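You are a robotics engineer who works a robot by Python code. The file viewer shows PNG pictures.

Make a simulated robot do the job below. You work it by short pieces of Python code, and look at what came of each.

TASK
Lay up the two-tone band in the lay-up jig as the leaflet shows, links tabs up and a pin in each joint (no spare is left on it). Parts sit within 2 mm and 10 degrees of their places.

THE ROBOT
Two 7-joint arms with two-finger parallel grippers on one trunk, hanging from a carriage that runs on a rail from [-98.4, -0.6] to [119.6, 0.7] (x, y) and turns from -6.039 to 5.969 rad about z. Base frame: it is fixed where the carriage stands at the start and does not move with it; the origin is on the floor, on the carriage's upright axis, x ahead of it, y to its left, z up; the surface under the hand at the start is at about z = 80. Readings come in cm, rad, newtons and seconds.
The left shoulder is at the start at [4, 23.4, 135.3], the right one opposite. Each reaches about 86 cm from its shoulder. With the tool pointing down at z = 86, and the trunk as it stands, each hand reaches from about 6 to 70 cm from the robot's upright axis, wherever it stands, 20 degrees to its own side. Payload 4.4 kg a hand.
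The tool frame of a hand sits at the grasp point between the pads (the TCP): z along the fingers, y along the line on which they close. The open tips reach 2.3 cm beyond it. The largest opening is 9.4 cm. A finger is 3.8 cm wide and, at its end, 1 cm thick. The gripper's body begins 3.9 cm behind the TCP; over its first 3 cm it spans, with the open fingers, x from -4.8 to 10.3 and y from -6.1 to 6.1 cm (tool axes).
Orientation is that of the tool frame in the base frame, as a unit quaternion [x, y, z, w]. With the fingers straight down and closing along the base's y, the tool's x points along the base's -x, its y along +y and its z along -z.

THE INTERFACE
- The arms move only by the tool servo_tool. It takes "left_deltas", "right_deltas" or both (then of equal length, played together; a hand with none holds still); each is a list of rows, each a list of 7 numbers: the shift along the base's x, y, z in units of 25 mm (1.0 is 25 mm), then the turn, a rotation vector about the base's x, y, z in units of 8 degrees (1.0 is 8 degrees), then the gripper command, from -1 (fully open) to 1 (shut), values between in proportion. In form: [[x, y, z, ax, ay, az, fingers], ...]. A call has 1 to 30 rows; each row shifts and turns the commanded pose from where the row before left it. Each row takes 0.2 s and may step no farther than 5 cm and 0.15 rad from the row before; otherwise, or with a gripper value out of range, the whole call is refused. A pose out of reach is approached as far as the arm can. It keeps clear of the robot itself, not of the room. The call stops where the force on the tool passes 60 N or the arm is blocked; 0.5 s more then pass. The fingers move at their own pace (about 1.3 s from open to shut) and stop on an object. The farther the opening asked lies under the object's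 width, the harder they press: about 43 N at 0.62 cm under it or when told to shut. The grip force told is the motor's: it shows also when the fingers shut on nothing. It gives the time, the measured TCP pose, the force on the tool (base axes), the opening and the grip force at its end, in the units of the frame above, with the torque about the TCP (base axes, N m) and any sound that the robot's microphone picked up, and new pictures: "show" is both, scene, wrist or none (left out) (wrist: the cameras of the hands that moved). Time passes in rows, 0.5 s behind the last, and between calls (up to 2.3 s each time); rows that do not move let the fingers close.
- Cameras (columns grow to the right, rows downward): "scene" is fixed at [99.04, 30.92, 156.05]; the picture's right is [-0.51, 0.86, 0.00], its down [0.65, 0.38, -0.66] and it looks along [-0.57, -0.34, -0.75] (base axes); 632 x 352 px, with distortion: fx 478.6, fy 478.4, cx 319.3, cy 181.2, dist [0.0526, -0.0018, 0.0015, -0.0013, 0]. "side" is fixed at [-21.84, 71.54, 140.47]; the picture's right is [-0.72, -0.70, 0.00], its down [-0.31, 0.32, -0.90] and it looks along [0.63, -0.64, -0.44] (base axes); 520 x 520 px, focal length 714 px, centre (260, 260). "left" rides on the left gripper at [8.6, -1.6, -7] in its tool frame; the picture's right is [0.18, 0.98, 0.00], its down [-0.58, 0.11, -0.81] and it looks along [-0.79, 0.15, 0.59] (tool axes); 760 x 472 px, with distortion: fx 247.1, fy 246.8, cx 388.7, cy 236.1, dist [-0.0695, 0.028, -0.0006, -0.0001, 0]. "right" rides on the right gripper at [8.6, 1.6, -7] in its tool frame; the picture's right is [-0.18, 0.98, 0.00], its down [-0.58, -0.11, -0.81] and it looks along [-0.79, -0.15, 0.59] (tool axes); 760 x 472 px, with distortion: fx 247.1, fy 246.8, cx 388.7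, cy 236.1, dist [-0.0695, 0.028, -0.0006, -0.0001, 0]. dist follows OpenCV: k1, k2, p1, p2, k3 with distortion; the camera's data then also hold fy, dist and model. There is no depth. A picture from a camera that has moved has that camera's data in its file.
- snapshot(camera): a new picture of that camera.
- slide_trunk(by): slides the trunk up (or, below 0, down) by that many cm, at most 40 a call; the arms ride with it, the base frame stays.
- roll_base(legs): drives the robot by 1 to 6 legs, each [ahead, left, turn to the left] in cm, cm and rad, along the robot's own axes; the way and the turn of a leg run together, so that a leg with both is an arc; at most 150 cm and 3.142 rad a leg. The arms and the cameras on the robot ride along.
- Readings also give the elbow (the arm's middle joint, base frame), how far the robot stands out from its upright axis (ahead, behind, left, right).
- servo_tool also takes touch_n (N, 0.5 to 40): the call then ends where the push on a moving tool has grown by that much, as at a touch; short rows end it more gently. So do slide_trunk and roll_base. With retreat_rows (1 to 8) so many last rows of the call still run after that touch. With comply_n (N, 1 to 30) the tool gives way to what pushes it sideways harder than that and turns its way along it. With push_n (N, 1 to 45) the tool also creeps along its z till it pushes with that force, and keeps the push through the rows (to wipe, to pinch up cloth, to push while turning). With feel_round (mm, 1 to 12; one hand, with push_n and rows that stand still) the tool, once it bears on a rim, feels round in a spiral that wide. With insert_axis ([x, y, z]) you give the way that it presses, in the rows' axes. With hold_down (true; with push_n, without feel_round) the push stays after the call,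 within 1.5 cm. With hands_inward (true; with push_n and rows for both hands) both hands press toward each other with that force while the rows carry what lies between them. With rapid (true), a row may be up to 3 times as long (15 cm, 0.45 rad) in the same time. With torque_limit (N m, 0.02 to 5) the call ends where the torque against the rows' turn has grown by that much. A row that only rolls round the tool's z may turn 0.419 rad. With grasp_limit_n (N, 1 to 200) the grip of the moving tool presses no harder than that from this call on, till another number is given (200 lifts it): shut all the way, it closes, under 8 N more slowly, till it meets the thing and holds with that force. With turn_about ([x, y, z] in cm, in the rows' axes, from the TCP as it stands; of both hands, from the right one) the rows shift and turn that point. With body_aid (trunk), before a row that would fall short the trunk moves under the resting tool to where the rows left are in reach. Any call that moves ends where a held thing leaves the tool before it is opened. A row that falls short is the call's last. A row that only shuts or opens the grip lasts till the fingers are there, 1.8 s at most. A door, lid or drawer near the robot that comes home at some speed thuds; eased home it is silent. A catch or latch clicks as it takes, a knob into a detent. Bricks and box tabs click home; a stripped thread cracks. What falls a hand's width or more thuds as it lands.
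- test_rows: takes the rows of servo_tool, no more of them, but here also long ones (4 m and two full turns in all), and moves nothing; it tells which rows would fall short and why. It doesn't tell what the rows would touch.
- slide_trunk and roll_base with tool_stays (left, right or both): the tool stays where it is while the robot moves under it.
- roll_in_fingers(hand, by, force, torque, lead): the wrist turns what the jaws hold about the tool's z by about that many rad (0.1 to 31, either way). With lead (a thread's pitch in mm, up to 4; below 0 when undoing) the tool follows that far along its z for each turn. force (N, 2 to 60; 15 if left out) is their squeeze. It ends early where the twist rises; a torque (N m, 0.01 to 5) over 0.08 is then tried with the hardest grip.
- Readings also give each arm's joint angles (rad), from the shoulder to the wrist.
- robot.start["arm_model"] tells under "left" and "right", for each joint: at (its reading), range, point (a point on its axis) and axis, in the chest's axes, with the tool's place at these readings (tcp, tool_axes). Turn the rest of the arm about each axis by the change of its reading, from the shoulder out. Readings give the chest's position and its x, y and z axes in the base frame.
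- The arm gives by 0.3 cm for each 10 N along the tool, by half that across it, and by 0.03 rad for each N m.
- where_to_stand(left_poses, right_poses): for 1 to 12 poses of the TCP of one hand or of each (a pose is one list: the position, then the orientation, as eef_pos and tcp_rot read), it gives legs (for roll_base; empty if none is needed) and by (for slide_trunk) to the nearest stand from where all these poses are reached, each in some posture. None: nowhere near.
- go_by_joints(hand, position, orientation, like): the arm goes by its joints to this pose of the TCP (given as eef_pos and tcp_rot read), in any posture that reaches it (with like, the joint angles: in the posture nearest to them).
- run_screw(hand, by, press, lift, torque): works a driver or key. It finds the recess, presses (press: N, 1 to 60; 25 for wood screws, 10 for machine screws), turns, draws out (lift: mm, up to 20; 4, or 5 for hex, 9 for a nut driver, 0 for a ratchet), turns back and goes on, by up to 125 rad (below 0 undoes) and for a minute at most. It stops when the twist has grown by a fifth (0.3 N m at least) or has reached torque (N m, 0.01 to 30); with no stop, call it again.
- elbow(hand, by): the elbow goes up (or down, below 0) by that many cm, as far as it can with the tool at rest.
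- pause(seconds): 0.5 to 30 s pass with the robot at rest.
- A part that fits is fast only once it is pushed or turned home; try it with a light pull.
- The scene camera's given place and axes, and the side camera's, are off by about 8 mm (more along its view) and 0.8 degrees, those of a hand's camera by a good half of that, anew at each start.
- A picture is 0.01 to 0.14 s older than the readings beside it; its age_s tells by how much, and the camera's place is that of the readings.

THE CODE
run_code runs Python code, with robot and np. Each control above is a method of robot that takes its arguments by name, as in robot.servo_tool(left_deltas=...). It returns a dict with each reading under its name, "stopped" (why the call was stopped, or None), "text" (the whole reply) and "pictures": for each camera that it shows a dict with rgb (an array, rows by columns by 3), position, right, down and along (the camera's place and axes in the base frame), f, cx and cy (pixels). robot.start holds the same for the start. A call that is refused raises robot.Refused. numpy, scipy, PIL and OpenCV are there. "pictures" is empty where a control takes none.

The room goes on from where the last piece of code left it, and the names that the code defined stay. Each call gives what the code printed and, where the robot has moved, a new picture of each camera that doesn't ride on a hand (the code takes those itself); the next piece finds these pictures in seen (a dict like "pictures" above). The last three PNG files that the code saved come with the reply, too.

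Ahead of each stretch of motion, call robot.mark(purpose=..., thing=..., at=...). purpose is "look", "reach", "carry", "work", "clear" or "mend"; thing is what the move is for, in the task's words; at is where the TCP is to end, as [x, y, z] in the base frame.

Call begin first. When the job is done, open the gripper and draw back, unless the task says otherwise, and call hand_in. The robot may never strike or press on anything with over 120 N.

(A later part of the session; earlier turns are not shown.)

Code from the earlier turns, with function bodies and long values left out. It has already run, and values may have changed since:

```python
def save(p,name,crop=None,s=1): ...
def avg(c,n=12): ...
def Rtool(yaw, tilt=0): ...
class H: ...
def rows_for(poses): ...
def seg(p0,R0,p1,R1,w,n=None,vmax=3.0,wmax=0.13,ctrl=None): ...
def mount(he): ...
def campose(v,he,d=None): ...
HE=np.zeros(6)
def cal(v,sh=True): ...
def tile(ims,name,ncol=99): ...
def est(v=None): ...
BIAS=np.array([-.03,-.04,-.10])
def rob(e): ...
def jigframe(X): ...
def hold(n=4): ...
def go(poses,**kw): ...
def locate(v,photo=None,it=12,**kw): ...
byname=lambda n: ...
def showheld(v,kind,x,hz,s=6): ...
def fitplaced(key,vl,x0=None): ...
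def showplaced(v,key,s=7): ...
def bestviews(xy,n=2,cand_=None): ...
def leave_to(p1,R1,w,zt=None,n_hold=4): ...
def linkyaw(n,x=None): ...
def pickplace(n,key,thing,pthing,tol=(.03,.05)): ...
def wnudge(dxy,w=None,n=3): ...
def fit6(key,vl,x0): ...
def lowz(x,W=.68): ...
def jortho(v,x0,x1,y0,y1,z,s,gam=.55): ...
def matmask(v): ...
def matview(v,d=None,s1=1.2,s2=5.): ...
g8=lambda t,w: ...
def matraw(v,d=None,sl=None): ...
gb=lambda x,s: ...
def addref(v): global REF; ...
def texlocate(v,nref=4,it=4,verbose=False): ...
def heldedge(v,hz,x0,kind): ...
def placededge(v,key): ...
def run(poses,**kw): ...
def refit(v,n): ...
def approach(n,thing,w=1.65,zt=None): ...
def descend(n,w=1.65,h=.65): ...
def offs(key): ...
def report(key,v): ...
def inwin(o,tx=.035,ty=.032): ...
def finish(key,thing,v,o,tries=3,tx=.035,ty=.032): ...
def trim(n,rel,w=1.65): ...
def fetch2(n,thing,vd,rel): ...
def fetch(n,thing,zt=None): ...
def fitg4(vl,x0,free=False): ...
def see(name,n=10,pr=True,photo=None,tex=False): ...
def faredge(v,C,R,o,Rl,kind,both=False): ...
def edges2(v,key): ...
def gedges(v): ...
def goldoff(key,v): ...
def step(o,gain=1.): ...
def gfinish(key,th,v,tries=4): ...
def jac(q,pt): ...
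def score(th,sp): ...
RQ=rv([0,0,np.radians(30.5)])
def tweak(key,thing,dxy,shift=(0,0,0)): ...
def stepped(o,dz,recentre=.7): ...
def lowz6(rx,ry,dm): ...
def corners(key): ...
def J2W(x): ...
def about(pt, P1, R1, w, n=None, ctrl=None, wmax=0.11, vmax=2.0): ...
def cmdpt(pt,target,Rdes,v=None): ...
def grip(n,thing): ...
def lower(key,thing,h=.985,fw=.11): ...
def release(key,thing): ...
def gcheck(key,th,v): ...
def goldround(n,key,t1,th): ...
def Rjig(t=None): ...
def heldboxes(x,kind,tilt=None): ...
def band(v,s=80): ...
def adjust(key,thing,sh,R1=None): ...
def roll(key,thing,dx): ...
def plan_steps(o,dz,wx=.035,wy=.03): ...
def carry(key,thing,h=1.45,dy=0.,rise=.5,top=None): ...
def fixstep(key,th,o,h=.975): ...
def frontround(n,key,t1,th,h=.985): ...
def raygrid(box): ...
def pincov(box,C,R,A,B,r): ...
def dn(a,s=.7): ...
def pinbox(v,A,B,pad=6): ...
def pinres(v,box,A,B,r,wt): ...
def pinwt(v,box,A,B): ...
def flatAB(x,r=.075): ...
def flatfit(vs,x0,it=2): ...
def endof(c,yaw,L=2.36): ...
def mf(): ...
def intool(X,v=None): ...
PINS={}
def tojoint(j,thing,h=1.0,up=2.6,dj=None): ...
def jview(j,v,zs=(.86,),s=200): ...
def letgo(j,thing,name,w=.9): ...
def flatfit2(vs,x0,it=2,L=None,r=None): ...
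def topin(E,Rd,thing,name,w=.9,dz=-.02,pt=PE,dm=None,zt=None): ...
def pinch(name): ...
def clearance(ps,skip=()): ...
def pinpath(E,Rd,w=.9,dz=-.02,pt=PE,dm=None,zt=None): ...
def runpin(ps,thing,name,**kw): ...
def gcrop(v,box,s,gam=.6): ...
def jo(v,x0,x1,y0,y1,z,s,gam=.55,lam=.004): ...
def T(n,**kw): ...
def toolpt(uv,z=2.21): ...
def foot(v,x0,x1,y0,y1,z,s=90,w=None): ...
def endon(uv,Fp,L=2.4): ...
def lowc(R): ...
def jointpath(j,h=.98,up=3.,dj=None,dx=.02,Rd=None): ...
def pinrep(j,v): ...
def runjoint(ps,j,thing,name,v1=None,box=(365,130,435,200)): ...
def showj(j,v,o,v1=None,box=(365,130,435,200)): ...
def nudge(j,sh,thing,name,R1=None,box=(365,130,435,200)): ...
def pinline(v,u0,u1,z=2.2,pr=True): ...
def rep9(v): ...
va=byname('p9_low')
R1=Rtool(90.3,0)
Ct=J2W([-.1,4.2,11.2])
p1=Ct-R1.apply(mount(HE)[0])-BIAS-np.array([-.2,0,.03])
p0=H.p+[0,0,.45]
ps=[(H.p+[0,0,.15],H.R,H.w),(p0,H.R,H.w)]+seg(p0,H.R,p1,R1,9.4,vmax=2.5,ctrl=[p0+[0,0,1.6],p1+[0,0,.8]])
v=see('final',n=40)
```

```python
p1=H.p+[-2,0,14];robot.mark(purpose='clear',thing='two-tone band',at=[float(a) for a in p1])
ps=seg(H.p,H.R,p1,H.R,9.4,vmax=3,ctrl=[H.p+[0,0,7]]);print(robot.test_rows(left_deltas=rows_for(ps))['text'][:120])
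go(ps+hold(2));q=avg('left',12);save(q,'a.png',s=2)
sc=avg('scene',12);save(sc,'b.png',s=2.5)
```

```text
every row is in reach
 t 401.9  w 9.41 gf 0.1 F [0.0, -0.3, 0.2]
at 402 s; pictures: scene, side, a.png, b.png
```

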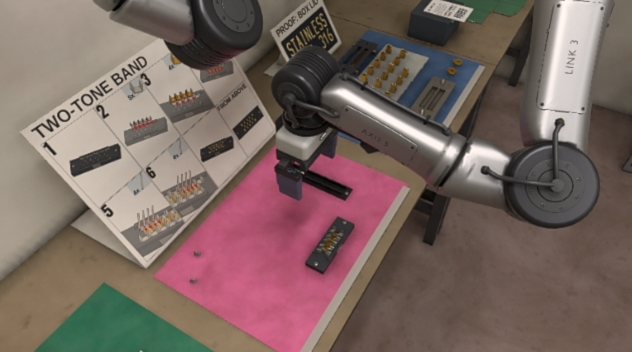

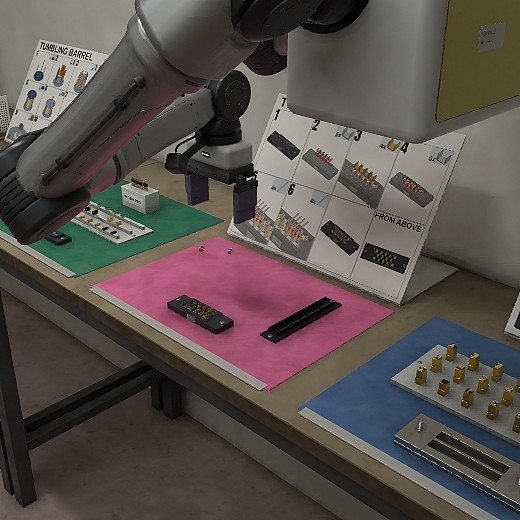

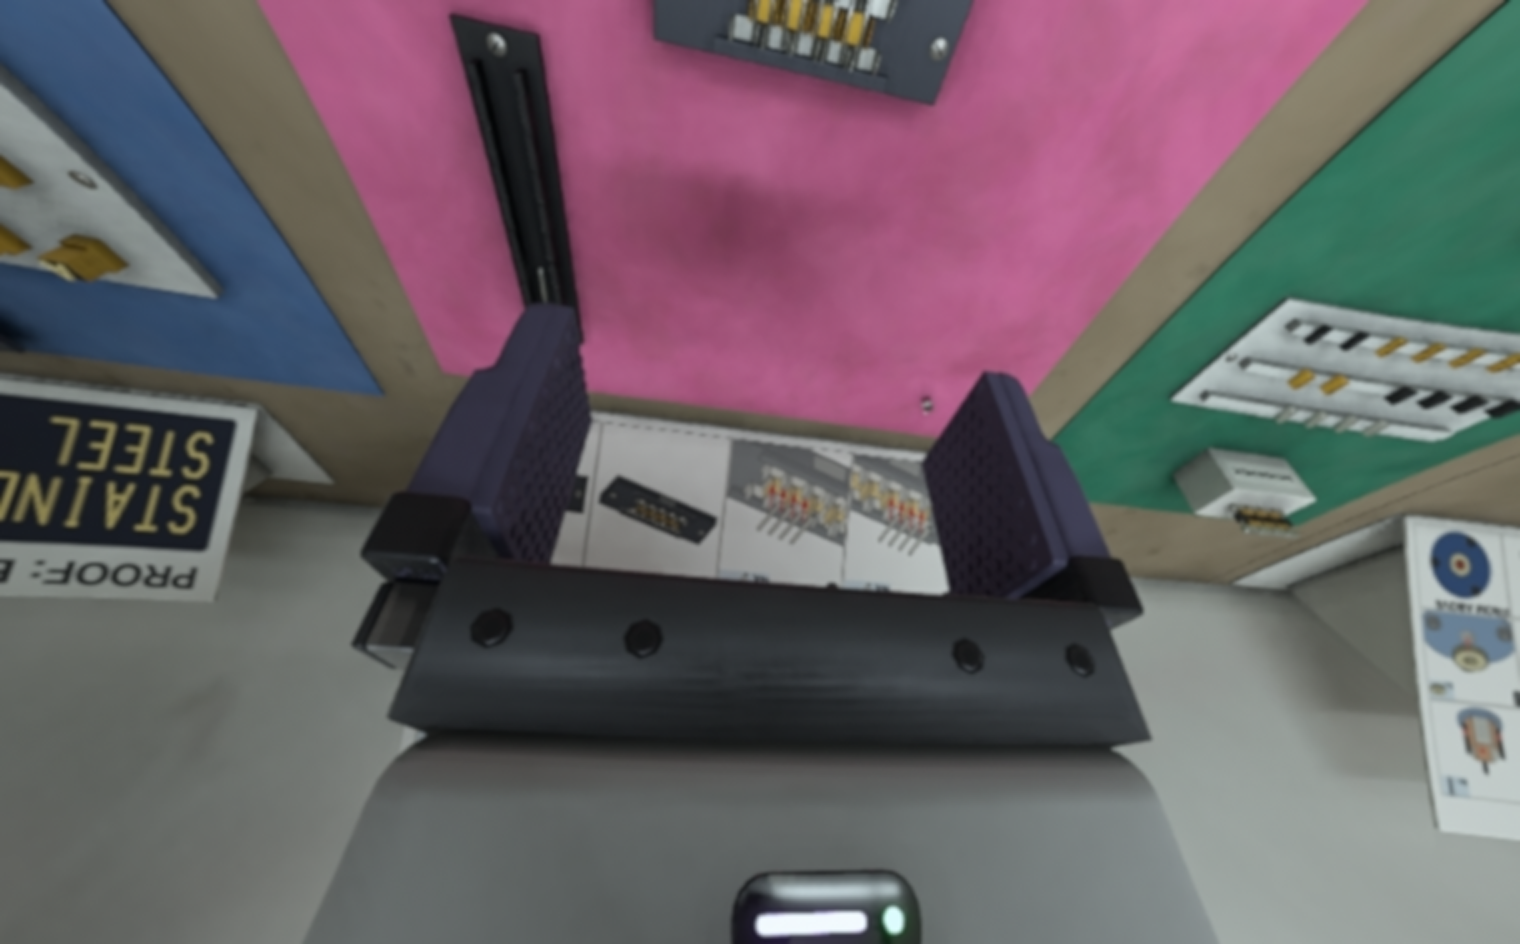

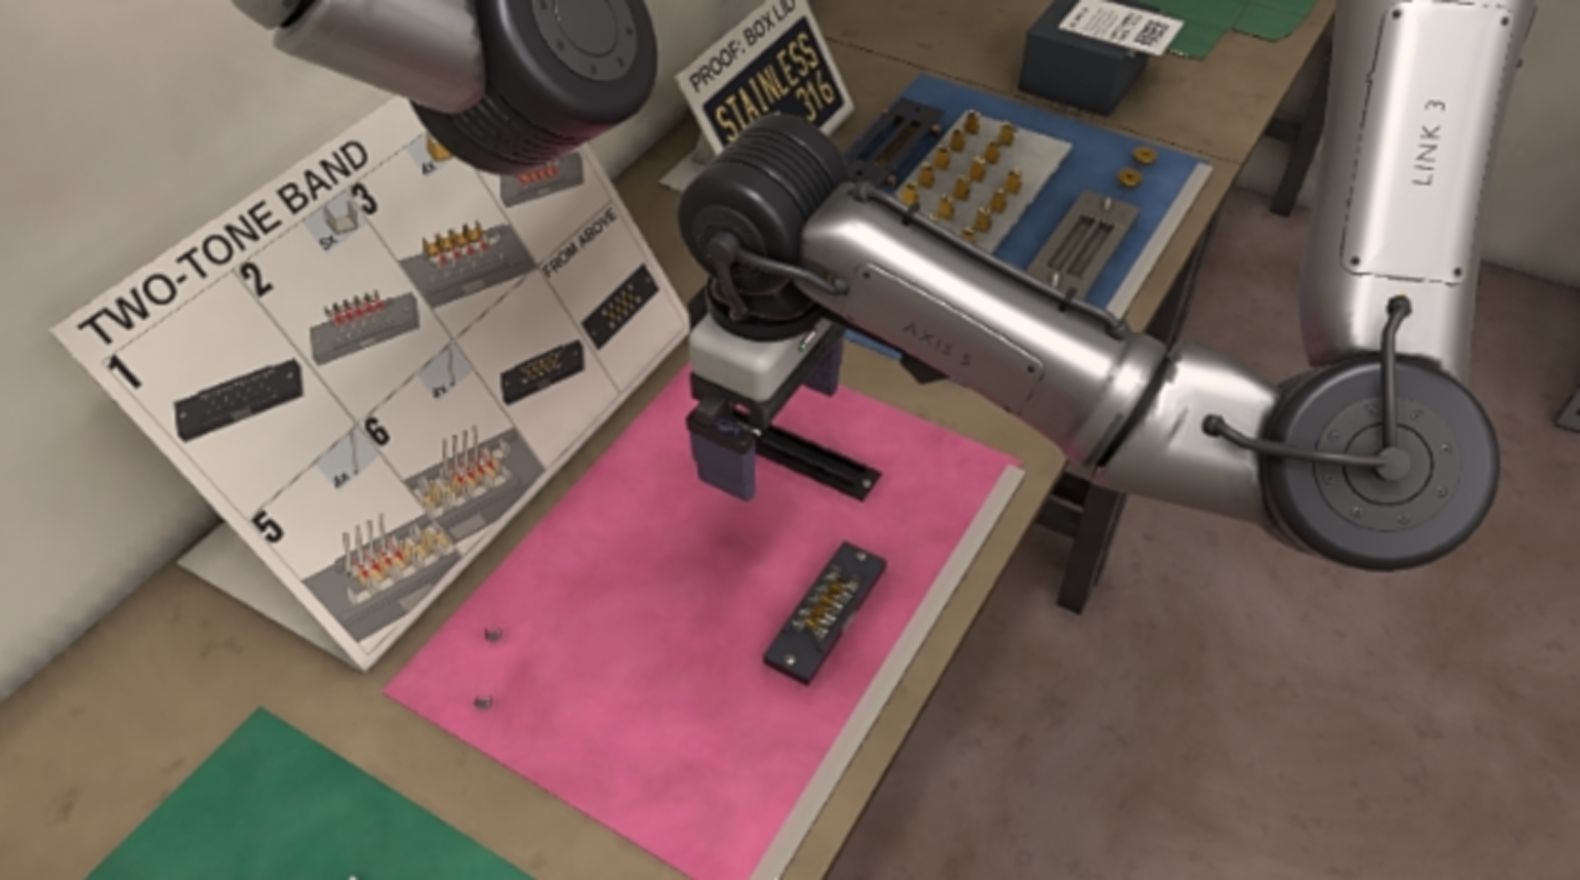

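Request:
hand_in()

```text
Handed in.
```

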